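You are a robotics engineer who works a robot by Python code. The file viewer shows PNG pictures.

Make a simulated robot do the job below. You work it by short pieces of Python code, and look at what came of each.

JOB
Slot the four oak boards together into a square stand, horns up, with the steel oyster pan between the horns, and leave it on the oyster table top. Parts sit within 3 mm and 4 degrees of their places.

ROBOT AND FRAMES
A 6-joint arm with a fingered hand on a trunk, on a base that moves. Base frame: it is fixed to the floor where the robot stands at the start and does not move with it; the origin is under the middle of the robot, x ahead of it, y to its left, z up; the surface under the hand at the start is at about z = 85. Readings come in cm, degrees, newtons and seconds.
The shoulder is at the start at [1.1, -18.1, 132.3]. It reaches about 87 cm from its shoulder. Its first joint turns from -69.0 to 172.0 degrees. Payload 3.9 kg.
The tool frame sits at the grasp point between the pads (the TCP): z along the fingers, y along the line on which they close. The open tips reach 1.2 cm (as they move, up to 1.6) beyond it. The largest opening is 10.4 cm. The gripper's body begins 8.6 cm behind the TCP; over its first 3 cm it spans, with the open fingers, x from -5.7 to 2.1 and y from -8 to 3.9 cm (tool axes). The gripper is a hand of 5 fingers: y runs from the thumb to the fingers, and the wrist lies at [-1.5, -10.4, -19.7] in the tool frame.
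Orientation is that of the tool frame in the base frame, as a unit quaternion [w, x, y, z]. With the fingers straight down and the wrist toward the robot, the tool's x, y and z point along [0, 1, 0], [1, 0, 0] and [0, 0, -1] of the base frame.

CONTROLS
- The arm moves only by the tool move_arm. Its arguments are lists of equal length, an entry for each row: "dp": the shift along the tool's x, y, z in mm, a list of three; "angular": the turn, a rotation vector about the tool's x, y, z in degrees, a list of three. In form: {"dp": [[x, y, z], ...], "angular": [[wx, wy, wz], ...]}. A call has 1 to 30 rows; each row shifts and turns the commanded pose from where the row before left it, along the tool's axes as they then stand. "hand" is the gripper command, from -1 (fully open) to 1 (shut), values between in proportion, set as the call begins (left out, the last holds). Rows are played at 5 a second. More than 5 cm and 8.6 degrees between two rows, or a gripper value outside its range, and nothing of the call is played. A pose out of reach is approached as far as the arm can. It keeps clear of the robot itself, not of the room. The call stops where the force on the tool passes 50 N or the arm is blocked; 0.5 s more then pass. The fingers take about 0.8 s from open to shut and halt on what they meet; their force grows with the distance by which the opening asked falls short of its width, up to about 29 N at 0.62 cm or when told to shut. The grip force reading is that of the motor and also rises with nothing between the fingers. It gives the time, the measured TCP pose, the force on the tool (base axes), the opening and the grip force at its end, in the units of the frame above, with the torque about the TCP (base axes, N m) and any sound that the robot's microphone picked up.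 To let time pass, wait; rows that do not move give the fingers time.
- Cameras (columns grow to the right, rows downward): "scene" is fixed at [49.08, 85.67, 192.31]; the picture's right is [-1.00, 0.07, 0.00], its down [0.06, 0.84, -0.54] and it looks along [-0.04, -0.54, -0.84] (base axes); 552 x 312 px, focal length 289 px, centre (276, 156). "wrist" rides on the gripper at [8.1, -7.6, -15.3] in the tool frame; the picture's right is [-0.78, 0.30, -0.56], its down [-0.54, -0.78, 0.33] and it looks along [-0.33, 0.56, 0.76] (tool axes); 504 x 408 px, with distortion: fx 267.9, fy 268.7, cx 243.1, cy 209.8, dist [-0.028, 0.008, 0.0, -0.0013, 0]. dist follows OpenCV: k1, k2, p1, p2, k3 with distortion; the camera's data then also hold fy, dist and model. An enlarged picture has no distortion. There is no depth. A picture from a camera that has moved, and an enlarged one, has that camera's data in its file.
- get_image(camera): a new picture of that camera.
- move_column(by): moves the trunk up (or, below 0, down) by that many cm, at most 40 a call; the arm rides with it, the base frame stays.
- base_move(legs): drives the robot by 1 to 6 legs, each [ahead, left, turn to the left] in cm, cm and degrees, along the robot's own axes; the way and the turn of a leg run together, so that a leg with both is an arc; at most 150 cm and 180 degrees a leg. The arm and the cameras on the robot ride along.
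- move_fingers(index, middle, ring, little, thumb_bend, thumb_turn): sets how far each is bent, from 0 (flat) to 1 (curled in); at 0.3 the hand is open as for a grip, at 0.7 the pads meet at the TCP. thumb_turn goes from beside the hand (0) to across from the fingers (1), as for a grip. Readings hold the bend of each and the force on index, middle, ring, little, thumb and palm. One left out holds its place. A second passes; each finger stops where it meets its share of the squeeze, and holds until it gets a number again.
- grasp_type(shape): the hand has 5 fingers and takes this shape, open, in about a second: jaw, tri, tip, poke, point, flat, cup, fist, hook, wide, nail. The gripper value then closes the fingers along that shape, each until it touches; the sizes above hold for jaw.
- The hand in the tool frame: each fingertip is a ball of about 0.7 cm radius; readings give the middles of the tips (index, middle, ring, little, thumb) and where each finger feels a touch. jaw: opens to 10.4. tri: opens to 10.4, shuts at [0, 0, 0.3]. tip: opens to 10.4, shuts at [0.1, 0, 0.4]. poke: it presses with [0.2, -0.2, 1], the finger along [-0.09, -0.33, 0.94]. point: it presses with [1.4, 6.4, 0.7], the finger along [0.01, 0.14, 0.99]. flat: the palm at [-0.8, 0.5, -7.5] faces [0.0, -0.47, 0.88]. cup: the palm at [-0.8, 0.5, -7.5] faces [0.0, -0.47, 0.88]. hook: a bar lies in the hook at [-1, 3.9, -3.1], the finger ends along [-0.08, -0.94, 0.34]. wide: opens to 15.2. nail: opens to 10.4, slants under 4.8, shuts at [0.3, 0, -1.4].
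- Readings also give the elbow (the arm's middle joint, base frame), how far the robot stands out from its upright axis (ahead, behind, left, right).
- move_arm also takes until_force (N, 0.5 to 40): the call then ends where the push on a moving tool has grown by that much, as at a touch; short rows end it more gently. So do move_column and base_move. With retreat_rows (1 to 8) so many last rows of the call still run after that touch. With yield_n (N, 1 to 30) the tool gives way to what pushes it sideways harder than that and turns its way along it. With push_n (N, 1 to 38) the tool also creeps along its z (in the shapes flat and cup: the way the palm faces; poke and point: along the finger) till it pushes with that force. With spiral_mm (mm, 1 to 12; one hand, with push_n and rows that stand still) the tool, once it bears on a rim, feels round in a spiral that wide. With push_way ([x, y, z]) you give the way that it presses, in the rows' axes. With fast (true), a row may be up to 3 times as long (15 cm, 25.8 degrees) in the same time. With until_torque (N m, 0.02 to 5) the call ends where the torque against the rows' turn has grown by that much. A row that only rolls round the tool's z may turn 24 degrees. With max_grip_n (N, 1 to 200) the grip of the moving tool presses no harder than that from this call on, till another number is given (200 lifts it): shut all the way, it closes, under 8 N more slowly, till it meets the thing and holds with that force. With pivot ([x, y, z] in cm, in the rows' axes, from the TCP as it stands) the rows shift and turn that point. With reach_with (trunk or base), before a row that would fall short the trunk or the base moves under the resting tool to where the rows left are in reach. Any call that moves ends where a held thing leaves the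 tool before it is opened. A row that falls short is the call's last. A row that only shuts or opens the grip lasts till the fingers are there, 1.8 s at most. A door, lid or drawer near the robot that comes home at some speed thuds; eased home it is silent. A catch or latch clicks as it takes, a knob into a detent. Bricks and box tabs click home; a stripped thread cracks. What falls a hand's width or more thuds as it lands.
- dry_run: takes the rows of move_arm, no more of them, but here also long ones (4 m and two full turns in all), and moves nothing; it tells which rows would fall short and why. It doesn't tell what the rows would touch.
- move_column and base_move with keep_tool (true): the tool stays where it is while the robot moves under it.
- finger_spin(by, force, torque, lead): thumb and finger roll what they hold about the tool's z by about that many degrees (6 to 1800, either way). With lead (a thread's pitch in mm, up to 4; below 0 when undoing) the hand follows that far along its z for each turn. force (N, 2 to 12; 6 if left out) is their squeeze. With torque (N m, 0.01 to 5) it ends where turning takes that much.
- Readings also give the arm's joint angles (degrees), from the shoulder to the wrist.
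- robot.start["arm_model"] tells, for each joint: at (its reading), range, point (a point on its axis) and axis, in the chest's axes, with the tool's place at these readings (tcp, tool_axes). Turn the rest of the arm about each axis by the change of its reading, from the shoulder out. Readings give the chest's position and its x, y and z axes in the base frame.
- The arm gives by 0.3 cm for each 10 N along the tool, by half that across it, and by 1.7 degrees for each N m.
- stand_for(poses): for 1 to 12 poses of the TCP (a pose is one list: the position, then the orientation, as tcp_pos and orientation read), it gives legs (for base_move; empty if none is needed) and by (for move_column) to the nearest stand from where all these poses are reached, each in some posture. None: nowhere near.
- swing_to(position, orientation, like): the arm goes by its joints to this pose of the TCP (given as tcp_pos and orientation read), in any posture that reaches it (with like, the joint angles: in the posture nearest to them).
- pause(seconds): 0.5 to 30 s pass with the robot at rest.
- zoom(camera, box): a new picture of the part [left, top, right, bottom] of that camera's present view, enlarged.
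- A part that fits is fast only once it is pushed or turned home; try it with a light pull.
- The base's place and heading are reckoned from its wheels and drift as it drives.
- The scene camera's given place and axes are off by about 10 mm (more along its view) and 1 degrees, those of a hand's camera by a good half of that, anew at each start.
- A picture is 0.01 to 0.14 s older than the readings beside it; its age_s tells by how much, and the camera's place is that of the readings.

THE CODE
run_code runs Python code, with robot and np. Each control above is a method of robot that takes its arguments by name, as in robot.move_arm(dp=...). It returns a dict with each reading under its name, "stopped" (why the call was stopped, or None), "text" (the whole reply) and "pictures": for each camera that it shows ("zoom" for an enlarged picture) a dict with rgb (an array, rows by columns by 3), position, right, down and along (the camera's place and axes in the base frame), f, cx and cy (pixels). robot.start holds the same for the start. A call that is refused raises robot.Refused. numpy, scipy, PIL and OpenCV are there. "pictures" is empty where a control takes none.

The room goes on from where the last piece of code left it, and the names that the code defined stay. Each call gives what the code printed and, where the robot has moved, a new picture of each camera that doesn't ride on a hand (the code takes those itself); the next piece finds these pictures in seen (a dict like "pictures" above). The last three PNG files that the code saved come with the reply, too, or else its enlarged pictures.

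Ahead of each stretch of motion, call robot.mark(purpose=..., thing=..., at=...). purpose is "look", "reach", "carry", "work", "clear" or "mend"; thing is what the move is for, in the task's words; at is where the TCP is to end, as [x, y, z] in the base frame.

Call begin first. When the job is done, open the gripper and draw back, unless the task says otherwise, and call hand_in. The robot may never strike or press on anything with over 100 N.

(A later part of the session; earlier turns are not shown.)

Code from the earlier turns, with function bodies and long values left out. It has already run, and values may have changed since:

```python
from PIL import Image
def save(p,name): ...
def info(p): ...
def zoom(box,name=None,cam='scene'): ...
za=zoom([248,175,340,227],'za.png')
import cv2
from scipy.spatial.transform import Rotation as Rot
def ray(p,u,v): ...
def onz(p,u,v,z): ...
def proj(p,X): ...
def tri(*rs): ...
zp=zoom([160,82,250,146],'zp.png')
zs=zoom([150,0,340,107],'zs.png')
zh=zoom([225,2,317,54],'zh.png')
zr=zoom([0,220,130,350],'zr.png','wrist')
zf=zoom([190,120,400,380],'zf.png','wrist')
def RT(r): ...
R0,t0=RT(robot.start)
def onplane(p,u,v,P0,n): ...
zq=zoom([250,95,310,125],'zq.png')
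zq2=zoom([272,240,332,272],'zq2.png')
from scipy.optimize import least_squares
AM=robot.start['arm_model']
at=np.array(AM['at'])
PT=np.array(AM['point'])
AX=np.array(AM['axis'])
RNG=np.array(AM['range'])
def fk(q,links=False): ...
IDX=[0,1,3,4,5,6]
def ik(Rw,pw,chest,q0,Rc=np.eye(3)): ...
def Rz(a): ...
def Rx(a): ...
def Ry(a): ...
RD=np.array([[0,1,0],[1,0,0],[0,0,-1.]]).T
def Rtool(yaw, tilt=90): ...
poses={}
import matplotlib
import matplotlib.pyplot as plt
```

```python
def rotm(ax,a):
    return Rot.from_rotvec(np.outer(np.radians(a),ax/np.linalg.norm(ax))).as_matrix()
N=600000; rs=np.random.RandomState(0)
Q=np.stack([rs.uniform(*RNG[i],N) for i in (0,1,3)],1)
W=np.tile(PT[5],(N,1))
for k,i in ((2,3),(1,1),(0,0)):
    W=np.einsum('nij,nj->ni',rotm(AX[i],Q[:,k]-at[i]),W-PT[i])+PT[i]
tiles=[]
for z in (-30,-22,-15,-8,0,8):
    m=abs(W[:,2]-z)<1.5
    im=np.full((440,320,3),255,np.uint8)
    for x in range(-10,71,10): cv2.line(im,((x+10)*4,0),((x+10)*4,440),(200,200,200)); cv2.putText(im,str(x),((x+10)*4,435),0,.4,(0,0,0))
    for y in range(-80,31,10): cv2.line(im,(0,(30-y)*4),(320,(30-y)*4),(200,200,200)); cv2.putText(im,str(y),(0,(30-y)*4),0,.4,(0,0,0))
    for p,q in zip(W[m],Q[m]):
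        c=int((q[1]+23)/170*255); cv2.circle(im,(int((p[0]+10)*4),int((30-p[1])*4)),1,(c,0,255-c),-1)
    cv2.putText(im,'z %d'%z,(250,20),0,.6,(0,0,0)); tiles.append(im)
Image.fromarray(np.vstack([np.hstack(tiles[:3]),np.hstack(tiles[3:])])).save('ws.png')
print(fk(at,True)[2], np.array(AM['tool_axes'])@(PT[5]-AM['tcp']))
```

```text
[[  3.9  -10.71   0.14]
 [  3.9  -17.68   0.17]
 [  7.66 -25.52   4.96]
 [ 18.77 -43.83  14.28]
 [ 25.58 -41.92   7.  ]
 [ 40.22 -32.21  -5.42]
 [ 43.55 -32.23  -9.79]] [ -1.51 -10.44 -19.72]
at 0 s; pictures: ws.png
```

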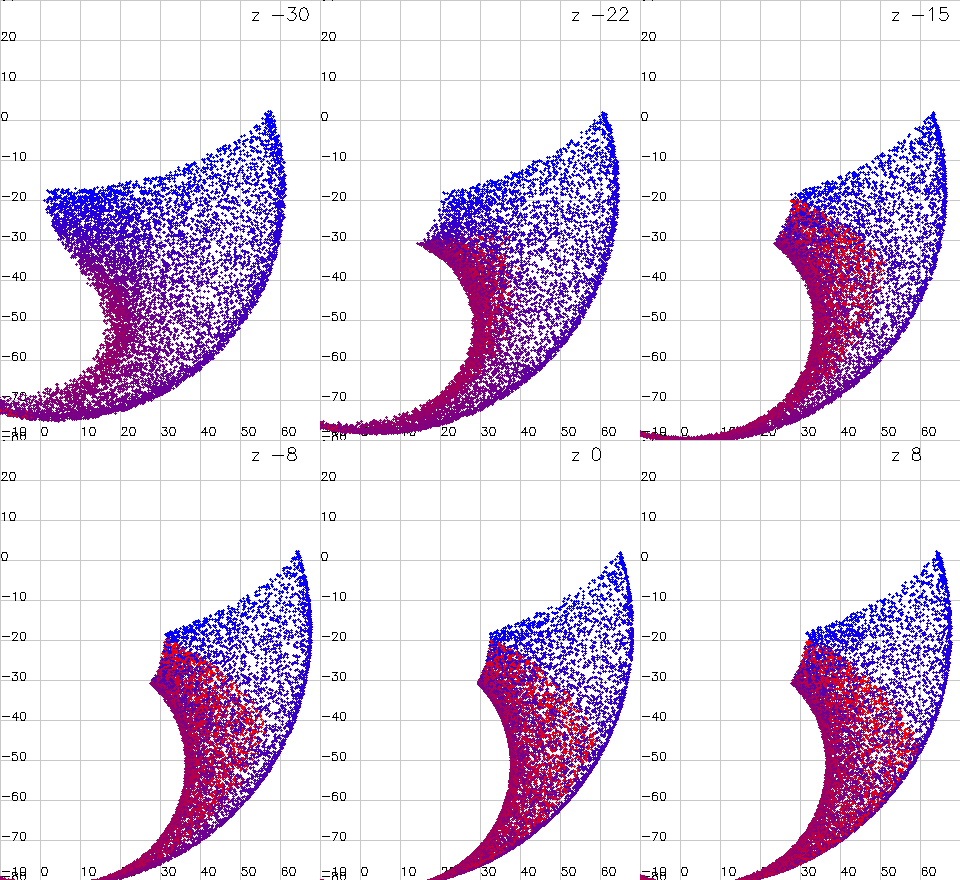

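```python
# fast analytic-ish IK via damped Newton
AXn=np.array([a/np.linalg.norm(a) if np.linalg.norm(a)>0 else a for a in AX]); TA=np.array(AM['tool_axes']).T; TC=np.array(AM['tcp'])
def rod(a,th):
    K=np.array([[0,-a[2],a[1]],[a[2],0,-a[0]],[-a[1],a[0],0]]);return np.eye(3)+np.sin(th)*K+(1-np.cos(th))*K@K
def fkj(q):
    R=np.eye(3);t=np.zeros(3);ps=[];ws=[]
    for i in IDX:
        ps.append(R@PT[i]+t);ws.append(R@AXn[i])
        Ri=rod(AXn[i],np.radians(q[i]-at[i]));t=t+R@(PT[i]-Ri@PT[i]);R=R@Ri
    p=R@TC+t;ps=np.array(ps);ws=np.array(ws)
    return R@TA,p,np.vstack([np.cross(ws,p-ps).T,20*ws.T]),ps
def ik2(Rw,pw,base,q0,it=30):
    bx,by,hd,dz=base;Rc=Rz(hd);ch=np.array([bx,by,0])+Rc@np.array([-2.84,-0.42,132.15+dz])
    Rd=Rc.T@Rw;pd=Rc.T@(pw-ch);q=np.array(q0,float)
    for k in range(it):
        R,p,J,ps=fkj(q);e=np.r_[pd-p,20*cv2.Rodrigues(Rd@R.T)[0].ravel()]
        if np.linalg.norm(e)<.02:break
        d=np.degrees(J.T@np.linalg.solve(J@J.T+.5*np.eye(6),e));m=abs(d).max()
        q[IDX]+=d*min(1,20/m)
    return q,np.linalg.norm(e),ps@Rc.T+ch
def evalpath(path,base,q0):
    q=q0;mg=1e9;j6=1e9;qs=[]
    for R,p in path:
        q,e,ps=ik2(R,p,base,q)
        if e>.1:return -99,0,qs
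        mg=min(mg,np.minimum(q[IDX]-RNG[IDX,0],RNG[IDX,1]-q[IDX]).min());j6=min(j6,abs(q[5]));qs.append(q.copy())
    return mg,j6,qs
def flippath(x,y,yaw=93,n=4):
    out=[]
    for s in np.linspace(0,1,n):
        b=np.radians(90*s)
        out.append((Rtool(yaw,50+40*s),np.array([x,y-10.8+10*np.cos(b),87+10*np.sin(b)])))
    out.append((Rtool(yaw,90),np.array([x,y-10.8,105.])))
    return out
qup=np.array([-30,120,0,110,50,-30,10.]);qdn=np.array([30,30,0,90,0,60,0.])
P=flippath(42.7,-8.5)
for dz in(-12,-20):
  for bx in(0,-6):
    print('dz',dz,'bx',bx)
    for by in range(5,45,5):
        mg,j6,qs=evalpath(P,(bx,by,0,dz),qup)
        print('   ',by,round(mg),round(j6),[q.round(0).tolist() for q in qs[::3]])
```

```text
dz -12 bx 0
    5 -99 0 []
    10 -99 0 []
    15 -99 0 []
    20 -32 19 [[-56.0, 179.0, 0.0, 104.0, 170.0, -19.0, -84.0], [-49.0, 142.0, 0.0, 74.0, 188.0, -70.0, -123.0]]
    25 -24 20 [[-56.0, 169.0, 0.0, 106.0, 152.0, -20.0, -76.0], [-53.0, 139.0, 0.0, 63.0, 188.0, -78.0, -126.0]]
    30 -26 23 [[-55.0, 158.0, 0.0, 104.0, 139.0, -23.0, -73.0], [-62.0, 138.0, 0.0, 47.0, 190.0, -89.0, -130.0]]
    35 -99 0 [[-55.0, 150.0, 0.0, 99.0, 135.0, -28.0, -77.0]]
    40 -99 0 [[-56.0, 144.0, 0.0, 92.0, 137.0, -32.0, -86.0]]
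dz -12 bx -6
    5 -99 0 []
    10 -99 0 []
    15 -99 0 []
    20 -35 30 [[-62.0, 180.0, 0.0, 88.0, 174.0, -30.0, -88.0], [-62.0, 150.0, 0.0, 52.0, 199.0, -81.0, -124.0]]
    25 -36 31 [[-62.0, 172.0, 0.0, 87.0, 167.0, -31.0, -89.0], [-71.0, 147.0, 0.0, 36.0, 200.0, -92.0, -126.0]]
    30 -99 0 [[-63.0, 165.0, 0.0, 84.0, 162.0, -33.0, -92.0]]
    35 -99 0 [[-64.0, 159.0, 0.0, 79.0, 160.0, -36.0, -96.0]]
    40 -99 0 [[-67.0, 154.0, 0.0, 71.0, 161.0, -41.0, -103.0]]
dz -20 bx 0
    5 -99 0 []
    10 -99 0 []
    15 -99 0 []
    20 -32 28 [[-45.0, 179.0, 0.0, 107.0, 173.0, -28.0, -87.0], [-38.0, 142.0, 0.0, 75.0, 185.0, -77.0, -116.0]]
    25 -21 29 [[-44.0, 168.0, 0.0, 108.0, 156.0, -29.0, -80.0], [-43.0, 139.0, 0.0, 64.0, 184.0, -85.0, -119.0]]
    30 -22 33 [[-43.0, 157.0, 0.0, 107.0, 143.0, -33.0, -77.0], [-52.0, 138.0, 0.0, 48.0, 186.0, -95.0, -124.0]]
    35 -99 0 [[-42.0, 148.0, 0.0, 103.0, 136.0, -38.0, -78.0]]
    40 -99 0 [[-43.0, 142.0, 0.0, 96.0, 133.0, -43.0, -84.0]]
dz -20 bx -6
    5 -99 0 []
    10 -99 0 []
    15 -41 38 [[-51.0, 188.0, 0.0, 91.0, 183.0, -38.0, -90.0], [-49.0, 154.0, 0.0, 63.0, 198.0, -80.0, -117.0]]
    20 -33 37 [[-51.0, 180.0, 0.0, 91.0, 175.0, -37.0, -89.0], [-53.0, 150.0, 0.0, 53.0, 196.0, -87.0, -118.0]]
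    25 -33 38 [[-51.0, 172.0, 0.0, 90.0, 167.0, -38.0, -89.0], [-61.0, 147.0, 0.0, 36.0, 197.0, -98.0, -121.0]]
    30 -99 0 [[-52.0, 164.0, 0.0, 88.0, 160.0, -40.0, -91.0]]
    35 -99 0 [[-53.0, 157.0, 0.0, 83.0, 156.0, -43.0, -94.0]]
    40 -99 0 [[-55.0, 152.0, 0.0, 76.0, 155.0, -47.0, -99.0]]
at 0 s; pictures: none, as the robot has not moved
```

```python
def allik(R,p,base,n=40):
    sols=[];rs=np.random.RandomState(1)
    for k in range(n):
        q0=np.array([rs.uniform(*r) for r in RNG]);q,e,ps=ik2(R,p,base,q0,60)
        if e>.1: continue
        q=(q+180)%360-180
        mg=np.minimum(q[IDX]-RNG[IDX,0],RNG[IDX,1]-q[IDX]).min()
        if mg>0 and not any(abs(q-s[0]).max()<2 for s in sols): sols.append((q,mg,ps))
    return sols
for base in [(0,20,0,0),(0,30,0,0),(0,25,0,-10)]:
    print(base)
    for R,p in (P[0],P[3]):
        for q,mg,ps in allik(R,p,base): print('  ',q.round(0),round(mg),'elbow',ps[2].round(0),'wrist',ps[4].round(0))
        print()
print('start pose');
for q,mg,ps in allik(R0,t0,(0.14,0,0,0)): print('  ',q.round(0),round(mg),'elbow',ps[2].round(0),'wrist',ps[4].round(0))
```

```text
(0, 20, 0, 0)
   [  18.    0.    0.   90.   -3. -108.  -94.] 7 elbow [ 14.   2. 102.] wrist [ 44.  -5. 109.]
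   [  19.   19.    0.   87. -164.  105.   85.] 0 elbow [ 14.  -9. 104.] wrist [ 44.  -5. 109.]

   [  27.   42.    0.   82.   79. -112.  -83.] 3 elbow [ 15. -20. 112.] wrist [ 45. -30. 117.]
   [  30.   44.    0.   56. -108.  109.   72.] 6 elbow [ 16. -21. 113.] wrist [ 45. -30. 117.]

(0, 30, 0, 0)
   [  19.   16.    0.   87.   12. -105.  -95.] 10 elbow [ 14.   3. 103.] wrist [ 44.  -5. 109.]
   [  19.   32.    0.   78. -152.   99.   80.] 12 elbow [ 13.  -6. 107.] wrist [ 44.  -5. 109.]

   [  47.   47.    0.   25. -123.  110.   49.] 5 elbow [ 20. -12. 119.] wrist [ 45. -30. 117.]

(0, 25, 0, -10)

   [-56. 125.   0.  64.  -2.  76.  45.] 10 elbow [ 19. -20. 130.] wrist [ 45. -30. 117.]

start pose
   [  20.   26.    0.  120.   26. -100.   13.] 15 elbow [ 14. -33. 105.] wrist [ 37. -33. 126.]
   [-39. 126.   0. 121.  28. -25. 102.] 21 elbow [ 16. -45. 146.] wrist [ 37. -33. 126.]
   [  20.   49.    0.  106. -133.   84. -168.] 4 elbow [ 12. -43. 113.] wrist [ 37. -33. 126.]
   [ -39.  142.    0.  102.  -98.    8. -119.] 5 elbow [ 20. -38. 151.] wrist [ 37. -33. 126.]
at 0 s; pictures: none, as the robot has not moved
```

```python
from scipy.optimize import minimize
import time
def score(path,base,q0):
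    q=np.array(q0,float);mg=1e9;qs=[]
    for R,p in path:
        q,e,ps=ik2(R,p,base,q,25)
        m=np.minimum(q[IDX]-RNG[IDX,0],RNG[IDX,1]-q[IDX]);m[2]=min(m[2],q[3]-25)
        R_,p_,J,_=fkj(q);sv=np.linalg.svd(J,compute_uv=False)[-1]
        mg=min(mg,m.min()-20*e,abs(q[5])-3, sv*8);qs.append(q.copy())
    return mg,qs
def beststand(path,q0,b0,xmax=0,fix={}):
    def full(b):
        b=np.array(b,float)
        for k,v in fix.items(): b[k]=v
        return b
    def f(b):
        b=full(b);return -score(path,b,q0)[0]+5*max(0,b[0]-(xmax-0.054*b[1]))+5*max(0,b[3]-3)+5*max(0,-35-b[3])
    s=minimize(f,b0,method='Nelder-Mead',options=dict(maxfev=150,initial_simplex=np.array(b0)+np.vstack([np.zeros(4),np.diag([-4,6,15,-5])])))
    b=full(s.x);return b,score(path,b,q0)
T=time.time()
for q0,b0 in [([-50,130,0,95,60,30,0],(-2,28,0,-12)),([-50,130,0,95,100,-30,-40],(-2,20,25,-15)),([-50,130,0,95,-60,30,120],(-2,20,25,-15)),([-50,130,0,95,-60,30,120],(-2,0,45,-15)),([19,16,0,87,12,-105,-95],(-2,25,0,0)),([19,32,0,78,-152,99,80],(-2,25,0,0))]:
    b,(mg,qs)=beststand(P,q0,b0);print(b,round(mg,1));print(np.array(qs).round(0),time.time()-T)
```

```text
[ -2.43  25.67  12.64 -13.73] 19.8
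[[-46. 127.   0.  93. -59.  43. 106.]
 [-32. 112.   0.  89. -55.  58.  92.]
 [-21. 101.   0.  77. -50.  75.  79.]
 [-31. 102.   0.  60. -30.  86.  60.]
 [-20. 104.   0.  58. -33.  95.  67.]] 3.4186043739318848
[ -4.35  19.37  16.61 -16.1 ] 5.8
[[-41. 141.   0. 118. 111. -34. -40.]
 [-26. 127.   0. 113. 126. -46. -60.]
 [ -4. 102.   0. 105. 122. -73. -67.]
 [  4.  93.   0.  87. 129. -87. -79.]
 [  3. 105.   0.  84. 141. -89. -81.]] 8.285348892211914
[ -5.63  23.7   16.18 -14.54] 19.8
[[-46. 127.   0.  89. -56.  45. 105.]
 [-32. 113.   0.  86. -52.  59.  92.]
 [-22. 102.   0.  75. -48.  75.  80.]
 [-31. 102.   0.  58. -29.  86.  62.]
 [-20. 105.   0.  55. -32.  95.  68.]] 11.426254510879517
[-12.49   5.65  29.3  -11.33] 6.2
[[-58. 141.   0.  85. -39.  37. 114.]
 [-45. 126.   0.  88. -38.  43. 104.]
 [-30. 107.   0.  84. -43.  57.  96.]
 [-13.  88.   0.  73. -50.  75.  89.]
 [ 12.  81.   0.  71. -65.  93. 102.]] 17.663533449172974
[-4.29 27.02 17.41  3.  ] 19.3
[[   4.   34.    0.   91.   32.  -96.  -76.]
 [  -0.   53.    0.   95.   63.  -90.  -71.]
 [  -4.   69.    0.   86.   93.  -81.  -82.]
 [  10.   66.    0.   61.  101.  -95. -101.]
 [   3.   79.    0.   69.  116.  -93.  -96.]] 20.22469162940979
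[-3.37 21.88 16.37  2.99] 21.6
[[   8.   41.    0.   81. -142.   91.   97.]
 [   5.   52.    0.   80. -117.   88.   95.]
 [   1.   62.    0.   71.  -93.   85.   83.]
 [   6.   63.    0.   51.  -81.   93.   66.]
 [   1.   73.    0.   59.  -69.   93.   72.]] 22.405632257461548
at 0 s; pictures: none, as the robot has not moved
```

```python
from scipy.ndimage import map_coordinates, gaussian_filter1d
def outline(kind,D):
    a,H,hh,xb,xt,s,w,c,t,sd=D
    if kind=='B':
        h=[(a,0),(a,H+hh),(xt,H+hh),(xb,H),(s+w/2+c,H),(s+w/2,H-c),(s+w/2,sd),(s-w/2,sd),(s-w/2,H-c),(s-w/2-c,H)]
    else:
        h=[(s-w/2-c,0),(s-w/2,c),(s-w/2,sd),(s+w/2,sd),(s+w/2,c),(s+w/2+c,0),(a,0),(a,H+hh),(xt,H+hh),(xb,H)]
    return np.array(h+[(-x,z) for x,z in h[::-1]])
def inpoly(P,poly):
    x,y=P[:,0:1],P[:,1:2];a=poly;b=np.roll(poly,-1,0)
    with np.errstate(all='ignore'):
        c=((a[:,1]>y)!=(b[:,1]>y))&(x<(b[:,0]-a[:,0])*(y-a[:,1])/(b[:,1]-a[:,1])+a[:,0])
    return c.sum(1)%2==1
def rv(v): return cv2.Rodrigues(np.radians(np.array(v,float)))[0]
PR={'dims':np.array([12.85,10.9,1.8,10.37,10.87,7.42,1.25,.25,1.15,5.45]),'sc':np.zeros(6),'wc':np.zeros(6),'zr':np.array([87.4]),'zt':np.array([85.2])}
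# object poses: flat 'f_name' (x,y,yaw), standing 's_name' (x,y,yaw), free 'p_name' (x,y,z,rotvec) 
def objpose(o,PR):
    v=PR[o]
    if o[0]=='f': return Rz(v[2])@Rx(-90),np.array([v[0],v[1],PR['zr'][0]])
    if o[0]=='s': return Rz(v[2]),np.array([v[0],v[1],PR['zt'][0]])
    return rv(v[3:]),v[:3]
def basecorr(k,PR):
    if k is None or ('b%d'%k) not in PR: return np.eye(3),np.zeros(3)
    v=PR['b%d'%k];R=Rz(v[2]);c=np.array([45,15,0.]);return R,c-R@c+np.array([v[0],v[1],0])
def campose(p,PR):
    R=np.stack([p['right'],p['down'],p['along']],1);t=np.array(p['position'],float)
    v=PR['sc'] if p['cam']=='scene' else PR['wc']
    t=t+R@v[:3];R=R@rv(v[3:])
    if p['cam']!='scene':
        Rb,tb=basecorr(p['st'],PR);R=Rb@R;t=Rb@t+tb
        if p.get('nz') in PR:
            v=PR[p['nz']];t=t+v[:3];R=rv(v[3:])@R
    return R,t
def cproj(p,X,PR,cp=None):
    R,t=cp or campose(p,PR);c=(np.atleast_2d(X)-t)@R
    return np.stack([p['f']*c[:,0]/c[:,2]+p['cx']-.5,p['f']*c[:,1]/c[:,2]+p['cy']-.5],1)
def cray(p,u,v,PR):
    R,t=campose(p,PR);d=R@np.array([(u+.5-p['cx'])/p['f'],(v+.5-p['cy'])/p['f'],1]);return t,d/np.linalg.norm(d)
def verts(o,PR):
    ol=outline(o[2],PR['dims']);t=PR['dims'][8];R,p=objpose(o,PR)
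    return np.stack([np.c_[ol[:,0],np.full(len(ol),s*t/2),ol[:,1]]@R.T+p for s in(-1,1)])
def occluded(X,c,objs,PR):
    oc=np.zeros(len(X),bool)
    for o in objs:
        R,p=objpose(o,PR);ol=outline(o[2],PR['dims']);t=PR['dims'][8]
        Xl=(X-p)@R;cl=R.T@(c-p)
        for y in(-t/2,-t/4,0,t/4,t/2):
            with np.errstate(all='ignore'): s=(y-Xl[:,1])/(cl[1]-Xl[:,1])
            Q=Xl+s[:,None]*(cl-Xl);oc|=(s*np.linalg.norm(cl-Xl,axis=1)>.08)&(s<1)&inpoly(Q[:,[0,2]],ol)
    return oc
def wood(c): return (c[...,0]-c[...,2])/(c.sum(-1)+20)
def measure(p,objs,PR,W=6,step=7,others=(),minsep=3.5):
    cp=campose(p,PR);img=np.asarray(p['rgb'],np.float32);h,w=img.shape[:2];obs=[]
    for o in objs:
        V=verts(o,PR);R,t=objpose(o,PR);fr=1 if (R.T@(cp[1]-t))[1]>0 else 0
        if ((V.reshape(-1,3)-cp[1])@cp[0][:,2]).min()<1: continue
        n=V.shape[1];U=cproj(p,V.reshape(-1,3),PR,cp).reshape(2,n,2);rows=[]
        for i in range(n):
            j=(i+1)%n;e=V[0,j]-V[0,i];nn=np.cross(R[:,1],e)*-1;sidevis=nn@(cp[1]-V[0,i])>0
            for f in(fr,1-fr):
                if f!=fr and not sidevis: continue
                a,b=U[f,i],U[f,j];L=np.linalg.norm(b-a)
                if L<10: continue
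                ta=(b-a)/L;no=np.array([ta[1],-ta[0]])
                mid=(V[f,i]+V[f,j])/2
                inw=(mid-.05*nn/np.linalg.norm(nn)) if f==fr else mid+(V[fr,i]-V[f,i])*.05
                if (cproj(p,inw,PR,cp)[0]-cproj(p,mid,PR,cp)[0])@no>0: no=-no
                sep=abs((U[1-f,i]+U[1-f,j]-a-b)@no/2)
                if sidevis and sep<minsep and (sep>.7 or f!=fr): continue
                k=max(1,int((L-8)/step));ss=(np.arange(k)+.5)/k;ss=(4+ss*(L-8))/L
                X=V[f,i]+ss[:,None]*e;u=cproj(p,X,PR,cp)
                m=(u[:,0]>W+4)&(u[:,0]<w-W-5)&(u[:,1]>W+4)&(u[:,1]<h-W-5)
                if not m.any(): continue
                X=X[m];u=u[m];m=~occluded(X,cp[1],list(objs)+list(others),PR);u=u[m]
                if not len(u): continue
                Wl=min(W,max(1.5,sep*.55)) if (sidevis and sep>.7 and W<9) else W
                r=np.arange(-Wl-3,Wl+3.01,.5)
                G=u[:,None,None,:]+r[None,:,None,None]*no+np.array([-2,-1,0,1,2])[None,None,:,None]*ta
                pf=np.stack([map_coordinates(img[...,c],[G[...,1],G[...,0]],order=1,mode='nearest') for c in range(3)],-1).mean(2)
                d=gaussian_filter1d(pf,1.5,axis=1,order=1)*2
                g=np.sqrt((d**2).sum(-1)*.3+ 2*(d[...,0]-d[...,2])**2)
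                for q in range(len(u)):
                    gg=g[q]*np.exp(-.5*(r/(Wl*1.2))**2);gg[:6]=0;gg[-6:]=0;k=gg.argmax()
                    if g[q,k]<2.5 or g[q,k]<g[q,k-1] or g[q,k]<g[q,k+1]: continue
                    if wood(pf[q,max(k-5,0)])<.12: continue
                    den=g[q,k-1]-2*g[q,k]+g[q,k+1];off=r[k]+(.25*(g[q,k-1]-g[q,k+1])/den if den<0 else 0)
                    rows.append([f,i,j,*(u[q]+off*no)])
        if rows: obs.append((p,o,np.array(rows)))
    return obs
def resid(obs,PR):
    out=[];cache={};cc={}
    for p,o,rows in obs:
        if o not in cache: cache[o]=verts(o,PR)
        if id(p) not in cc: cc[id(p)]=campose(p,PR)
        V=cache[o];U=cproj(p,V.reshape(-1,3),PR,cc[id(p)]).reshape(2,-1,2)
        f,i,j=rows[:,:3].astype(int).T;a=U[f,i];b=U[f,j];d=b-a;d/=np.linalg.norm(d,axis=1)[:,None];m=rows[:,3:]-a
        out.append(d[:,0]*m[:,1]-d[:,1]*m[:,0])
    return np.concatenate(out)
def solve(obs,free,PR,prior={},extra=None,fs=.7):
    sz=[len(PR[k]) for k in free];x0=np.concatenate([PR[k] for k in free])
    def un(x):
        P=dict(PR);i=0
        for k,s in zip(free,sz): P[k]=x[i:i+s];i+=s
        return P
    def f(x):
        P=un(x);r=resid(obs,P);r=np.sign(r)*fs*np.sqrt(np.log1p((r/fs)**2))
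        ex=[(P[k]-m)/s for k,(m,s) in prior.items() if k in free]
        if extra: ex.append(extra(P))
        return np.concatenate([r]+ex)
    s=least_squares(f,x0,diff_step=None,max_nfev=25);P=un(s.x);PR.update({k:P[k].copy() for k in free})
    try: sd=np.sqrt(np.diag(np.linalg.inv(s.jac.T@s.jac)))
    except: sd=x0*0
    r=resid(obs,PR);return len(r),np.median(abs(r)),{k:v for k,v in un(sd).items() if k in free}
def overlay(p,objs,PR,obs=None,sc=2):
    im=cv2.resize(np.asarray(p['rgb'],np.uint8),None,fx=sc,fy=sc,interpolation=cv2.INTER_CUBIC)
    for o in objs:
        V=verts(o,PR)
        for f in(0,1):
            U=(cproj(p,V[f],PR)+.5)*sc-.5
            if abs(U).max()<3e4: cv2.polylines(im,[np.round(U*16).astype(np.int32)],True,(0,255,0) if f else (0,200,255),1,cv2.LINE_AA,4)
    for pp,o,rows in obs or []:
        if pp is p:
            for r in rows: cv2.circle(im,tuple(int(x) for x in np.round((r[3:]+.5)*sc-.5)),1,(255,0,0),-1)
    return im
ST=0
def Z(cam,box):
    p=dict(robot.zoom(camera=cam,box=[int(b) for b in box])['pictures']['zoom']);p['cam']=cam;p['st']=ST
    p.pop('dist',None);return p
def wtiles(n=2,nz=None):
    out=[]
    for i in range(n):
        for j in range(n):
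            p=Z('wrist',[504*j/n,408*i/n,504*(j+1)/n,408*(i+1)/n]);p['nz']=nz;out.append(p)
    return out
PR['f_A1']=np.array([40.2,32.8,3.1]);PR['f_B1']=np.array([39.4,48.7,3.1]);PR['f_A2']=np.array([43.95,-35.7,3.1]);PR['f_B2']=np.array([43.05,-19.8,3.2]);PR['zr']=np.array([87.2])
S0=[Z('scene',b) for b in ([248,175,340,227],[252,216,344,268],[230,64,322,116])]
FL=['f_A1','f_B1','f_A2','f_B2']
for W in(12,8,4,3):
    ob0=sum([measure(p,FL,PR,W) for p in S0],[])
    print(solve(ob0,FL+(['dims'] if W<9 else []),PR,fs=W/4)[:2])
print(PR)
Image.fromarray(overlay(S0[2],FL,PR,ob0)).save('o1.png');Image.fromarray(overlay(S0[1],FL,PR,ob0)).save('o2.png')
```

```text
(294, np.float64(0.11024981738803241))
(295, np.float64(0.05683403839547907))
(435, np.float64(0.10442431271064834))
(329, np.float64(0.07555580330927114))
{'dims': array([  1.68, 215.4 ,   0.23,   1.35,   1.42,   0.97,   0.17, 156.26, 182.97, 214.69]), 'sc': array([0., 0., 0., 0., 0., 0.]), 'wc': array([0., 0., 0., 0., 0., 0.]), 'zr': array([87.2]), 'zt': array([85.2]), 'f_A1': array([  59.53, -134.86,    3.11]), 'f_B1': array([  59.45, -132.79,    3.12]), 'f_A2': array([  60.37, -143.76,    3.2 ]), 'f_B2': array([  59.92, -141.7 ,    3.12])}
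at 0 s; pictures: o1.png, o2.png
```

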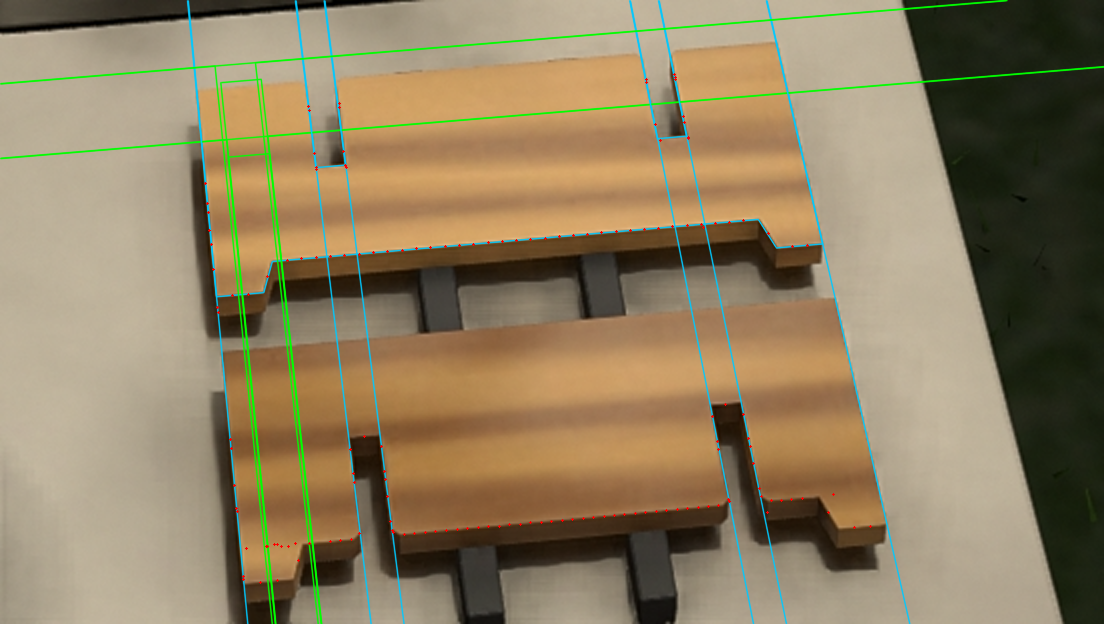

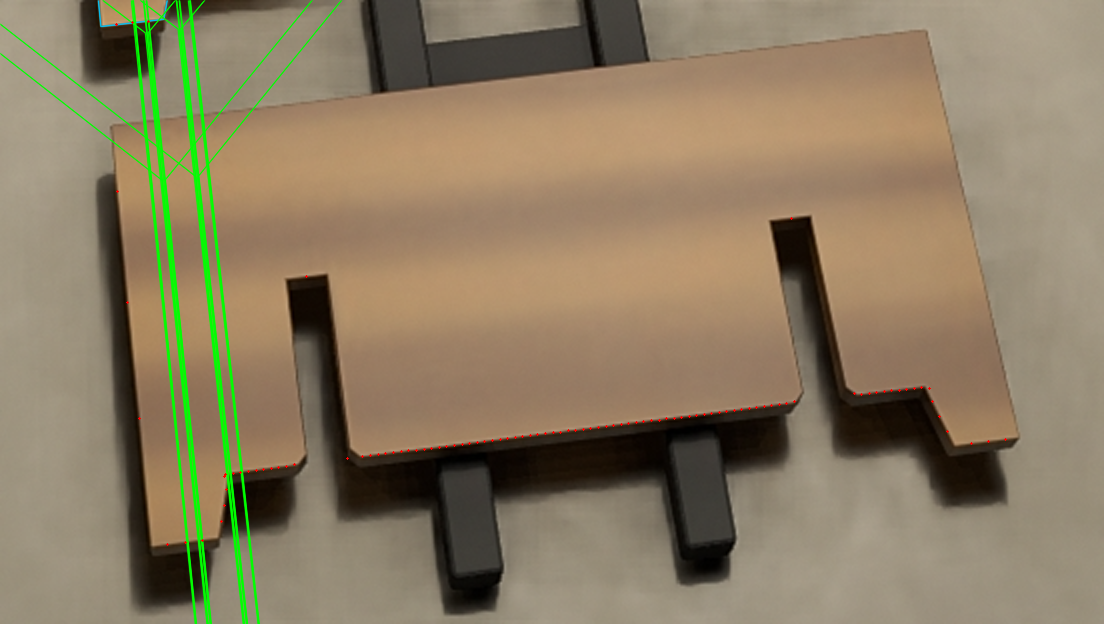

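```python
def measure(p,objs,PR,W=6,step=7,others=(),minsep=3.5):
    cp=campose(p,PR);img=np.asarray(p['rgb'],np.float32);h,w=img.shape[:2];obs=[]
    for o in objs:
        V=verts(o,PR);R,t=objpose(o,PR);fr=1 if (R.T@(cp[1]-t))[1]>0 else 0
        dep=(V-cp[1])@cp[0][:,2]
        n=V.shape[1];U=cproj(p,V.reshape(-1,3),PR,cp).reshape(2,n,2);rows=[]
        for i in range(n):
            j=(i+1)%n;e=V[0,j]-V[0,i];nn=np.cross(R[:,1],e);sidevis=nn@(cp[1]-V[0,i])>0
            if dep[:,[i,j]].min()<2: continue
            for f in(fr,1-fr):
                if f!=fr and not sidevis: continue
                a,b=U[f,i],U[f,j];L=np.linalg.norm(b-a)
                if L<10: continue
                ta=(b-a)/L;no=np.array([ta[1],-ta[0]])
                mid=(V[f,i]+V[f,j])/2
                inw=(mid-.05*nn/np.linalg.norm(nn)) if f==fr else mid+(V[fr,i]-V[f,i])*.05
                if (cproj(p,inw,PR,cp)[0]-cproj(p,mid,PR,cp)[0])@no>0: no=-no
                sep=abs((U[1-f,i]+U[1-f,j]-a-b)@no/2)
                if sidevis and sep<minsep and (sep>.7 or f!=fr): continue
                k=min(400,max(1,int((L-8)/step)));ss=(np.arange(k)+.5)/k;ss=(4+ss*(L-8))/L
                ss=ss*dep[f,i]/(ss*dep[f,i]+(1-ss)*dep[f,j])
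                X=V[f,i]+ss[:,None]*e;u=cproj(p,X,PR,cp)
                m=(u[:,0]>W+4)&(u[:,0]<w-W-5)&(u[:,1]>W+4)&(u[:,1]<h-W-5)
                if not m.any(): continue
                X=X[m];u=u[m];m=~occluded(X,cp[1],list(objs)+list(others),PR);u=u[m]
                if not len(u): continue
                Wl=min(W,max(1.5,sep*.55)) if (sidevis and sep>.7 and W<9) else W
                r=np.arange(-Wl-3,Wl+3.01,.5)
                G=u[:,None,None,:]+r[None,:,None,None]*no+np.array([-2,-1,0,1,2])[None,None,:,None]*ta
                pf=np.stack([map_coordinates(img[...,c],[G[...,1],G[...,0]],order=1,mode='nearest') for c in range(3)],-1).mean(2)
                d=gaussian_filter1d(pf,1.5,axis=1,order=1)*2
                g=np.sqrt((d**2).sum(-1)*.3+ 2*(d[...,0]-d[...,2])**2)
                for q in range(len(u)):
                    gg=g[q]*np.exp(-.5*(r/(Wl*1.2))**2);gg[:6]=0;gg[-6:]=0;k=gg.argmax()
                    if g[q,k]<2.5 or g[q,k]<g[q,k-1] or g[q,k]<g[q,k+1]: continue
                    if wood(pf[q,max(k-5,0)])<.12: continue
                    den=g[q,k-1]-2*g[q,k]+g[q,k+1];off=r[k]+(.25*(g[q,k-1]-g[q,k+1])/den if den<0 else 0)
                    rows.append([f,i,j,*(u[q]+off*no)])
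        if rows: obs.append((p,o,np.array(rows)))
    return obs
D0=np.array([12.85,10.9,1.8,10.37,10.87,7.42,1.25,.25,1.15,5.45]);PR['dims']=D0.copy()
PR['f_A1']=np.array([40.2,32.8,3.1]);PR['f_B1']=np.array([39.4,48.7,3.1]);PR['f_A2']=np.array([43.95,-35.7,3.1]);PR['f_B2']=np.array([43.05,-19.8,3.2]);PR['zr']=np.array([87.2])
PRI={'dims':(D0,.3),'sc':(np.zeros(6),np.array([.7,.7,1.2,.7,.7,.7])),'wc':(np.zeros(6),np.array([.4,.4,.7,.45,.45,.45])),'zr':(np.array([87.2]),1.)}
for W in(12,8,4,3):
    ob0=sum([measure(p,FL,PR,W) for p in S0],[])
    print(solve(ob0,FL+(['dims'] if W<9 else []),PR,PRI,fs=W/4)[:2])
print(PR)
Image.fromarray(overlay(S0[2],FL,PR,ob0)).save('o1.png');Image.fromarray(overlay(S0[1],FL,PR,ob0)).save('o2.png')
W0=wtiles(2)
Image.fromarray(overlay(W0[2],FL[2:],PR)).save('o3.png')
```

```text
(783, np.float64(0.5570188787022303))
(777, np.float64(0.1662700210582413))
(794, np.float64(0.15102658670795455))
(783, np.float64(0.1416924630104326))
{'dims': array([12.87, 10.88,  1.78, 10.39, 10.89,  7.42,  1.28,  0.25,  1.16,  5.42]), 'sc': array([0., 0., 0., 0., 0., 0.]), 'wc': array([0., 0., 0., 0., 0., 0.]), 'zr': array([87.2]), 'zt': array([85.2]), 'f_A1': array([40.22, 33.02,  3.15]), 'f_B1': array([39.37, 48.85,  3.14]), 'f_A2': array([ 43.94, -35.44,   3.18]), 'f_B2': array([ 43.08, -19.54,   3.18])}
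at 0 s; pictures: o1.png, o2.png, o3.png
```

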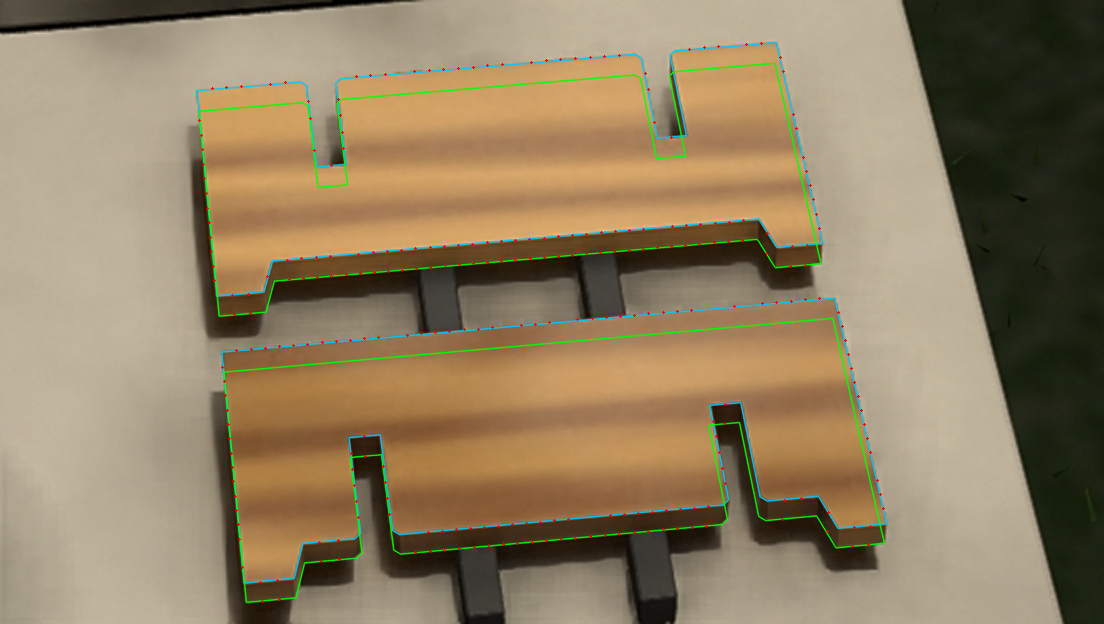

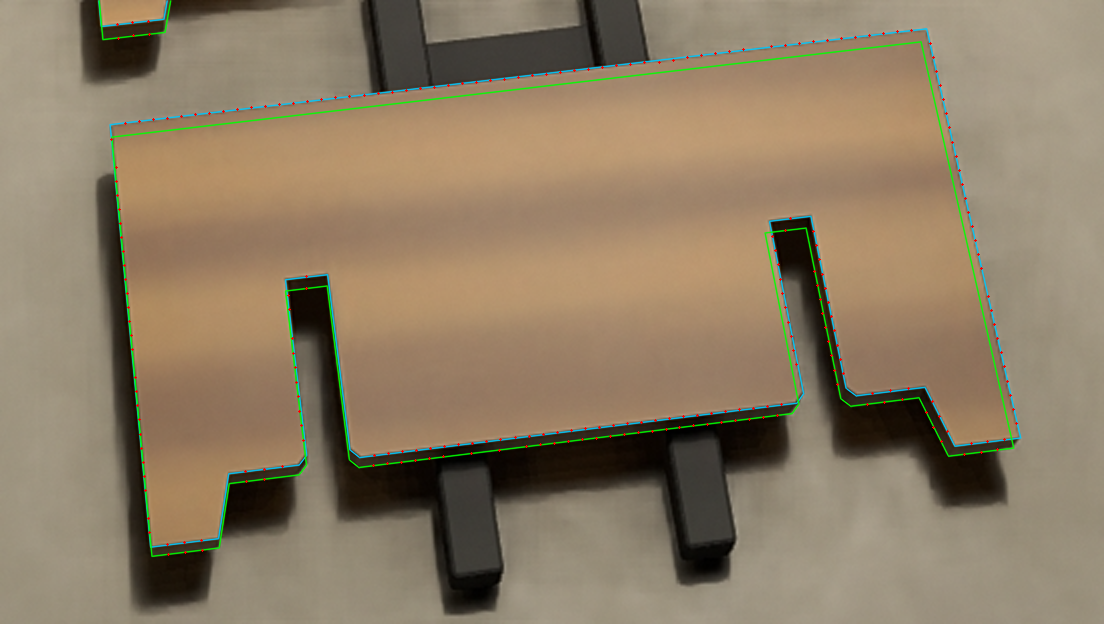

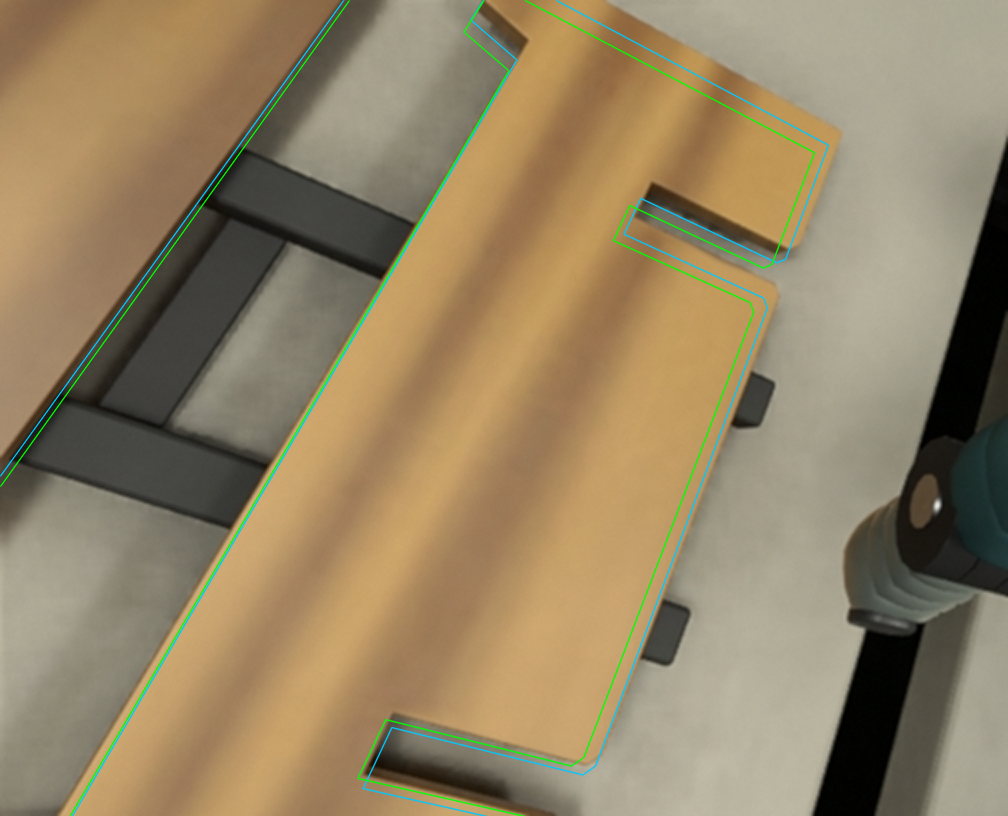

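```python
for W in(16,12,8,4,3):
    obw=sum([measure(p,FL[2:],PR,W,step=12) for p in W0],[])
    print(solve(ob0+obw,FL+['sc','wc','zr']+(['dims'] if W<5 else []),PR,PRI,fs=max(.7,W/4))[:2])
print(PR)
Image.fromarray(overlay(W0[2],FL[2:],PR,obw)).save('o3.png')
def conz(p,u,v,z,sc=2):
    o,d=cray(p,(u+.5)/sc-.5,(v+.5)/sc-.5,PR);return o+d*(z-o[2])/d[2]
def loc(o,X):
    R,t=objpose(o,PR);return R.T@(X-t)
for p in (zq,zq2,zp,za,zs): p['cam']='scene';p['st']=0
zr['cam']='wrist';zr['st']=0
zu=PR['zr'][0]-.6
print('rails B2',[loc('f_B2',conz(zq,*uv,zu)) for uv in [(334,310),(392,305),(346,410),(404,405),(597,285),(654,281),(611,386),(669,381)]])
print('rails B1',[loc('f_B1',conz(zq2,*uv,zu)) for uv in [(303,292),(382,286),(322,462),(403,453),(655,250),(735,243),(678,415),(760,405)]])
for z in (84.8,85,85.2,85.4): print(z,loc('f_B2',conz(zq,375,447,z)),loc('f_B2',conz(zq,640,423,z)))
print('rails A2',[loc('f_A2',conz(W0[2],*uv,zu)) for uv in [(775,381),(760,428),(690,611),(671,665),(245,150),(206,203),(70,397),(22,459)]])
print('rails A1',[loc('f_A1',conz(za,*uv,zu)) for uv in [(367,108),(411,104),(568,86),(612,82),(416,455),(462,450),(630,430),(676,425)]])
```

```text
(852, np.float64(0.10812350264149839))
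(905, np.float64(0.11864519884054303))
(910, np.float64(0.112237597889143))
(914, np.float64(0.10607321428458683))
(916, np.float64(0.10435963694567718))
{'dims': array([12.88, 10.88,  1.78, 10.41, 10.91,  7.43,  1.28,  0.25,  1.15,  5.44]), 'sc': array([-0.35, -0.48, -0.63, -0.23, -0.  ,  0.26]), 'wc': array([-0.23,  0.1 ,  0.2 ,  0.06, -0.51, -0.22]), 'zr': array([87.62]), 'zt': array([85.2]), 'f_A1': array([40.64, 33.29,  2.87]), 'f_B1': array([39.84, 49.13,  2.88]), 'f_A2': array([ 44.11, -35.03,   2.83]), 'f_B2': array([ 43.32, -19.19,   2.84])}
rails B2 [array([ 4.21,  0.6 , 10.96]), array([ 2.68,  0.6 , 10.97]), array([ 4.25,  0.6 , 14.39]), array([ 2.74,  0.6 , 14.4 ]), array([-2.75,  0.6 , 10.93]), array([-4.26,  0.6 , 10.98]), array([-2.66,  0.6 , 14.41]), array([-4.18,  0.6 , 14.43])]
rails B1 [array([ 4.21,  0.6 , 11.16]), array([ 2.68,  0.6 , 11.23]), array([ 4.3 ,  0.6 , 14.32]), array([ 2.74,  0.6 , 14.35]), array([-2.7 ,  0.6 , 11.19]), array([-4.27,  0.6 , 11.25]), array([-2.59,  0.6 , 14.29]), array([-4.18,  0.6 , 14.29])]
84.8 [ 3.48  2.82 13.86] [-3.55  2.82 13.89]
85 [ 3.5   2.62 14.02] [-3.52  2.62 14.05]
85.2 [ 3.51  2.42 14.19] [-3.49  2.42 14.22]
85.4 [ 3.53  2.22 14.36] [-3.46  2.22 14.39]
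rails A2 [array([ 4.23,  0.6 , -1.38]), array([ 2.7 ,  0.6 , -1.46]), array([-2.75,  0.6 , -1.39]), array([-4.18,  0.6 , -1.42]), array([ 4.16,  0.6 , 15.69]), array([ 2.52,  0.6 , 15.69]), array([-2.69,  0.6 , 15.58]), array([-4.17,  0.6 , 15.62])]
rails A1 [array([ 4.2 ,  0.6 , -1.39]), array([ 2.69,  0.6 , -1.36]), array([-2.73,  0.6 , -1.4 ]), array([-4.25,  0.6 , -1.37]), array([ 4.18,  0.6 , 11.14]), array([ 2.69,  0.6 , 11.15]), array([-2.79,  0.6 , 11.13]), array([-4.29,  0.6 , 11.14])]
at 0 s; pictures: o3.png
```

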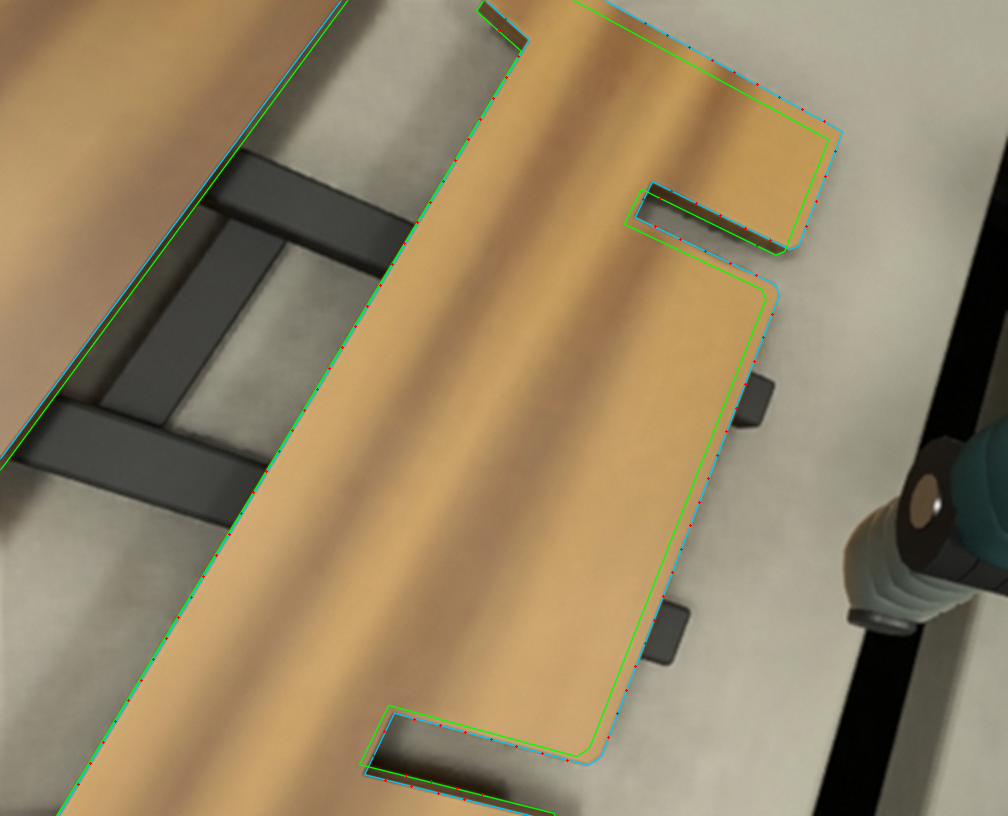

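```python
CX,CY=46.,13.5
def vpath(yaw,x,y,zs=(108,95)): return [(Rtool(yaw),np.array([x,y,z],float)) for z in zs]
print('B from S1',score(vpath(93,CX,CY-7.43,(102,95)),(-2.5,25.7,12.6,-13.7),[-30,110,0,80,-40,70,70]))
for yaw,q0s in ((3,[([-40,120,0,100,-60,30,170],(-2,50,0,-14)),([-40,120,0,100,20,30,90],(-2,60,-20,-14)),([-40,120,0,100,28,-25,100],(-2,50,0,-14))]),(183,[([-40,120,0,90,-60,90,0],(-2,50,0,-14)),([-40,120,0,90,-60,90,0],(-2,35,30,-14))])):
    for q0,b0 in q0s:
        pa=vpath(yaw,CX-7.43,CY)+vpath(yaw,CX+7.43,CY)
        b,(mg,qs)=beststand(pa,q0,b0,fix={3:-14});print(yaw,b,round(mg,1));print(np.array(qs).round(0))
```

```text
B from S1 (np.float64(18.39769609481592), [array([-32.99, 128.18,   0.  ,  94.1 ,  -8.02,  54.76,  75.98]), array([-42.62, 128.22,   0.  ,  95.08,  -3.  ,  47.09,  67.13])])
3 [ -3.36  62.12  -5.22 -14.  ] 7.6
[[ -8. 110.   0.  87. -60.  47. 164.]
 [-25. 106.   0.  89. -62.  30. 162.]
 [-46. 139.   0.  61.  -2.  38. 135.]
 [-58. 138.   0.  68.  19.  22. 114.]]
3 [ -3.36  62.18  -5.17 -14.  ] 7.6
[[ -8. 110.   0.  86. -60.  47. 164.]
 [-25. 105.   0.  88. -62.  30. 162.]
 [-46. 139.   0.  61.  -2.  38. 134.]
 [-58. 138.   0.  68.  19.  22. 114.]]
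3 [ -7.62  55.63   1.03 -14.  ] 13.7
[[   2.  107.    0.  116.   88.  -51.   30.]
 [   2.   73.    0.  117.   60.  -65.   26.]
 [  63.   28.    0.   73.   27. -101.   -9.]
 [  46.   29.    0.   76.   30.  -87.   -8.]]
183 [  0.31  -5.79  67.53 -14.  ] 18.1
[[-18. 125.   0. 103. -22.  78.  64.]
 [-36. 123.   0. 105. -25.  62.  56.]
 [-33. 126.   0.  70. -19.  97.  44.]
 [-48. 124.   0.  73. -17.  82.  36.]]
183 [  0.33  -6.03  67.79 -14.  ] 18.1
[[-18. 125.   0. 103. -22.  78.  64.]
 [-36. 123.   0. 104. -25.  62.  56.]
 [-33. 126.   0.  70. -19.  97.  44.]
 [-48. 124.   0.  72. -17.  82.  36.]]
at 0 s; pictures: none, as the robot has not moved
```

```python
LAST=dict(robot.start)
def rec(r,show=True):
    global LAST
    LAST=r
    if show:
        print({k:r.get(k) for k in('t','stopped','tcp_pos','ft_force','torque','finger_gap','grasp_force','finger forces','joint angles')})
    return r
def quat(R):
    x,y,z,w=Rot.from_matrix(R).as_quat();return [float(w),float(x),float(y),float(z)]
def drive(x,y,h,**kw):
    global ST
    x0,y0,h0=LAST['robot x, y, heading'];d=Rz(-h0)[:2,:2]@np.array([x-x0,y-y0]);th=np.radians(h-h0)
    if abs(th)>1e-3:
        V=np.array([[np.sin(th),-(1-np.cos(th))],[1-np.cos(th),np.sin(th)]])/th;d=np.linalg.solve(V,d)
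    r=rec(robot.base_move(legs=[[float(d[0]),float(d[1]),float(h-h0)]],**kw))
    PR['b%d'%(ST+1)]=PR.get('b%d'%ST,np.zeros(3)).copy();ST+=1
    print('base',r['robot x, y, heading']);return r
Rb,tb=objpose('f_B2',PR);edge=tb+Rb@np.array([0,0,10.88]);print(edge)
robot.mark(purpose='reach',thing='first oak board (slots up)',at=[42.8,-8.5,87.0])
r=drive(-2.5,25.7,12.6)
r=rec(robot.grasp_type(shape='tri'));print(r['text'])
```

```text
[42.78 -8.32 87.62]
{'t': 2.4, 'stopped': None, 'tcp_pos': [50.77, 5.87, 106.58], 'ft_force': [0.1, 0.9, 0.3], 'torque': [-0.03, -0.02, -0.02], 'finger_gap': 10.36, 'grasp_force': 0.1, 'finger forces': [0.0, 0.0, 0.0, 0.1, 0.0, 0.0], 'joint angles': [-38.3, 127.9, 0.0, 121.1, 28.4, -24.8, 102.5]}
base [-3.07, 26.12, 12.8]
{'t': 3.3, 'stopped': None, 'tcp_pos': [50.83, 5.69, 106.61], 'ft_force': [0.3, -0.7, 0.5], 'torque': [0.01, 0.02, -0.04], 'finger_gap': 10.21, 'grasp_force': 0.1, 'finger forces': [0.0, 0.0, 0.1, 0.0, 0.1, 0.2], 'joint angles': [-38.3, 127.8, 0.0, 121.2, 28.3, -24.9, 102.6]}
t: 3.3
tcp_pos: [50.83, 5.69, 106.61]
orientation: [-0.001, 0.624, 0.781, 0.0]
ft_force: [0.3, -0.7, 0.5]
torque: [0.01, 0.02, -0.04]
finger_gap: 10.21
grasp_force: 0.1
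shape: tri
bend: [0.31, 0.3, 0.93, 0.93, 0.3, 0.97]
finger forces: [0.0, 0.0, 0.1, 0.0, 0.1, 0.2]
fingertips: [[0.78, 5.85, 0.25], [-0.93, 5.94, 0.43], [-2.48, -0.74, -5.36], [-3.73, -0.86, -5.66], [-0.01, -5.98, 0.21]]
joint angles: [-38.3, 127.8, 0.0, 121.2, 28.3, -24.9, 102.6]
elbow: [22.87, -13.57, 146.57]
trunk travel left (down, up): [-42.5, 3.2]
robot x, y, heading: [-3.07, 26.11, 12.8]
stands out: [55.5, 29.0, 28.4, 52.7]
chest position: [-5.51, 24.62, 132.26]
chest axes: [[0.9752, 0.2214, -0.0042], [-0.2213, 0.9752, 0.0034], [0.0048, -0.0024, 1.0]]
at 3 s; pictures: scene
```

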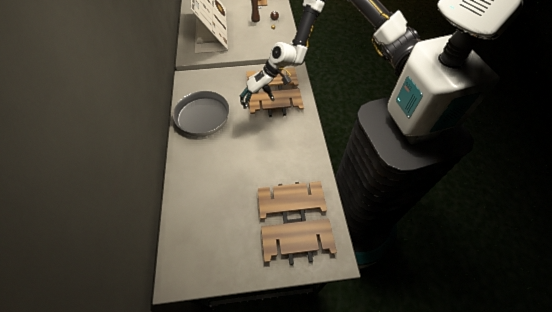

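```python
def up(p,name,sc=2):
    Image.fromarray(cv2.resize(np.asarray(p['rgb'],np.uint8),None,fx=sc,fy=sc,interpolation=cv2.INTER_CUBIC)).save(name)
H1=Z('scene',[225,60,317,112]);up(H1,'h1.png');L1=LAST
W1=wtiles(2);wf=Z('wrist',[0,0,504,408]);up(wf,'w.png')
goalR=Rtool(92.85,50);goalp=np.array([42.6,-4.5,105.])
q,e,ps=ik2(goalR,goalp,(-3.07,26.1,12.8,0),[-46,127,0,93,-59,43,106]);print(q,e)
for s in np.linspace(0,1,6):
    qq=np.array(LAST['joint angles'])*(1-s)+q*s;R,p=fk(qq);print(Rz(12.8)@p+np.array(LAST['chest position']))
```

```text
[-41.57 133.75   0.    96.49 -54.7   45.04 109.38] 0.01222627313311816
[ 50.73   5.91 107.16]
[ 51.15   9.18 108.43]
[ 49.35  10.3  108.1 ]
[ 46.61   8.33 106.58]
[ 44.17   3.03 105.07]
[ 42.84  -4.94 105.11]
at 3 s; pictures: h1.png, w.png
```

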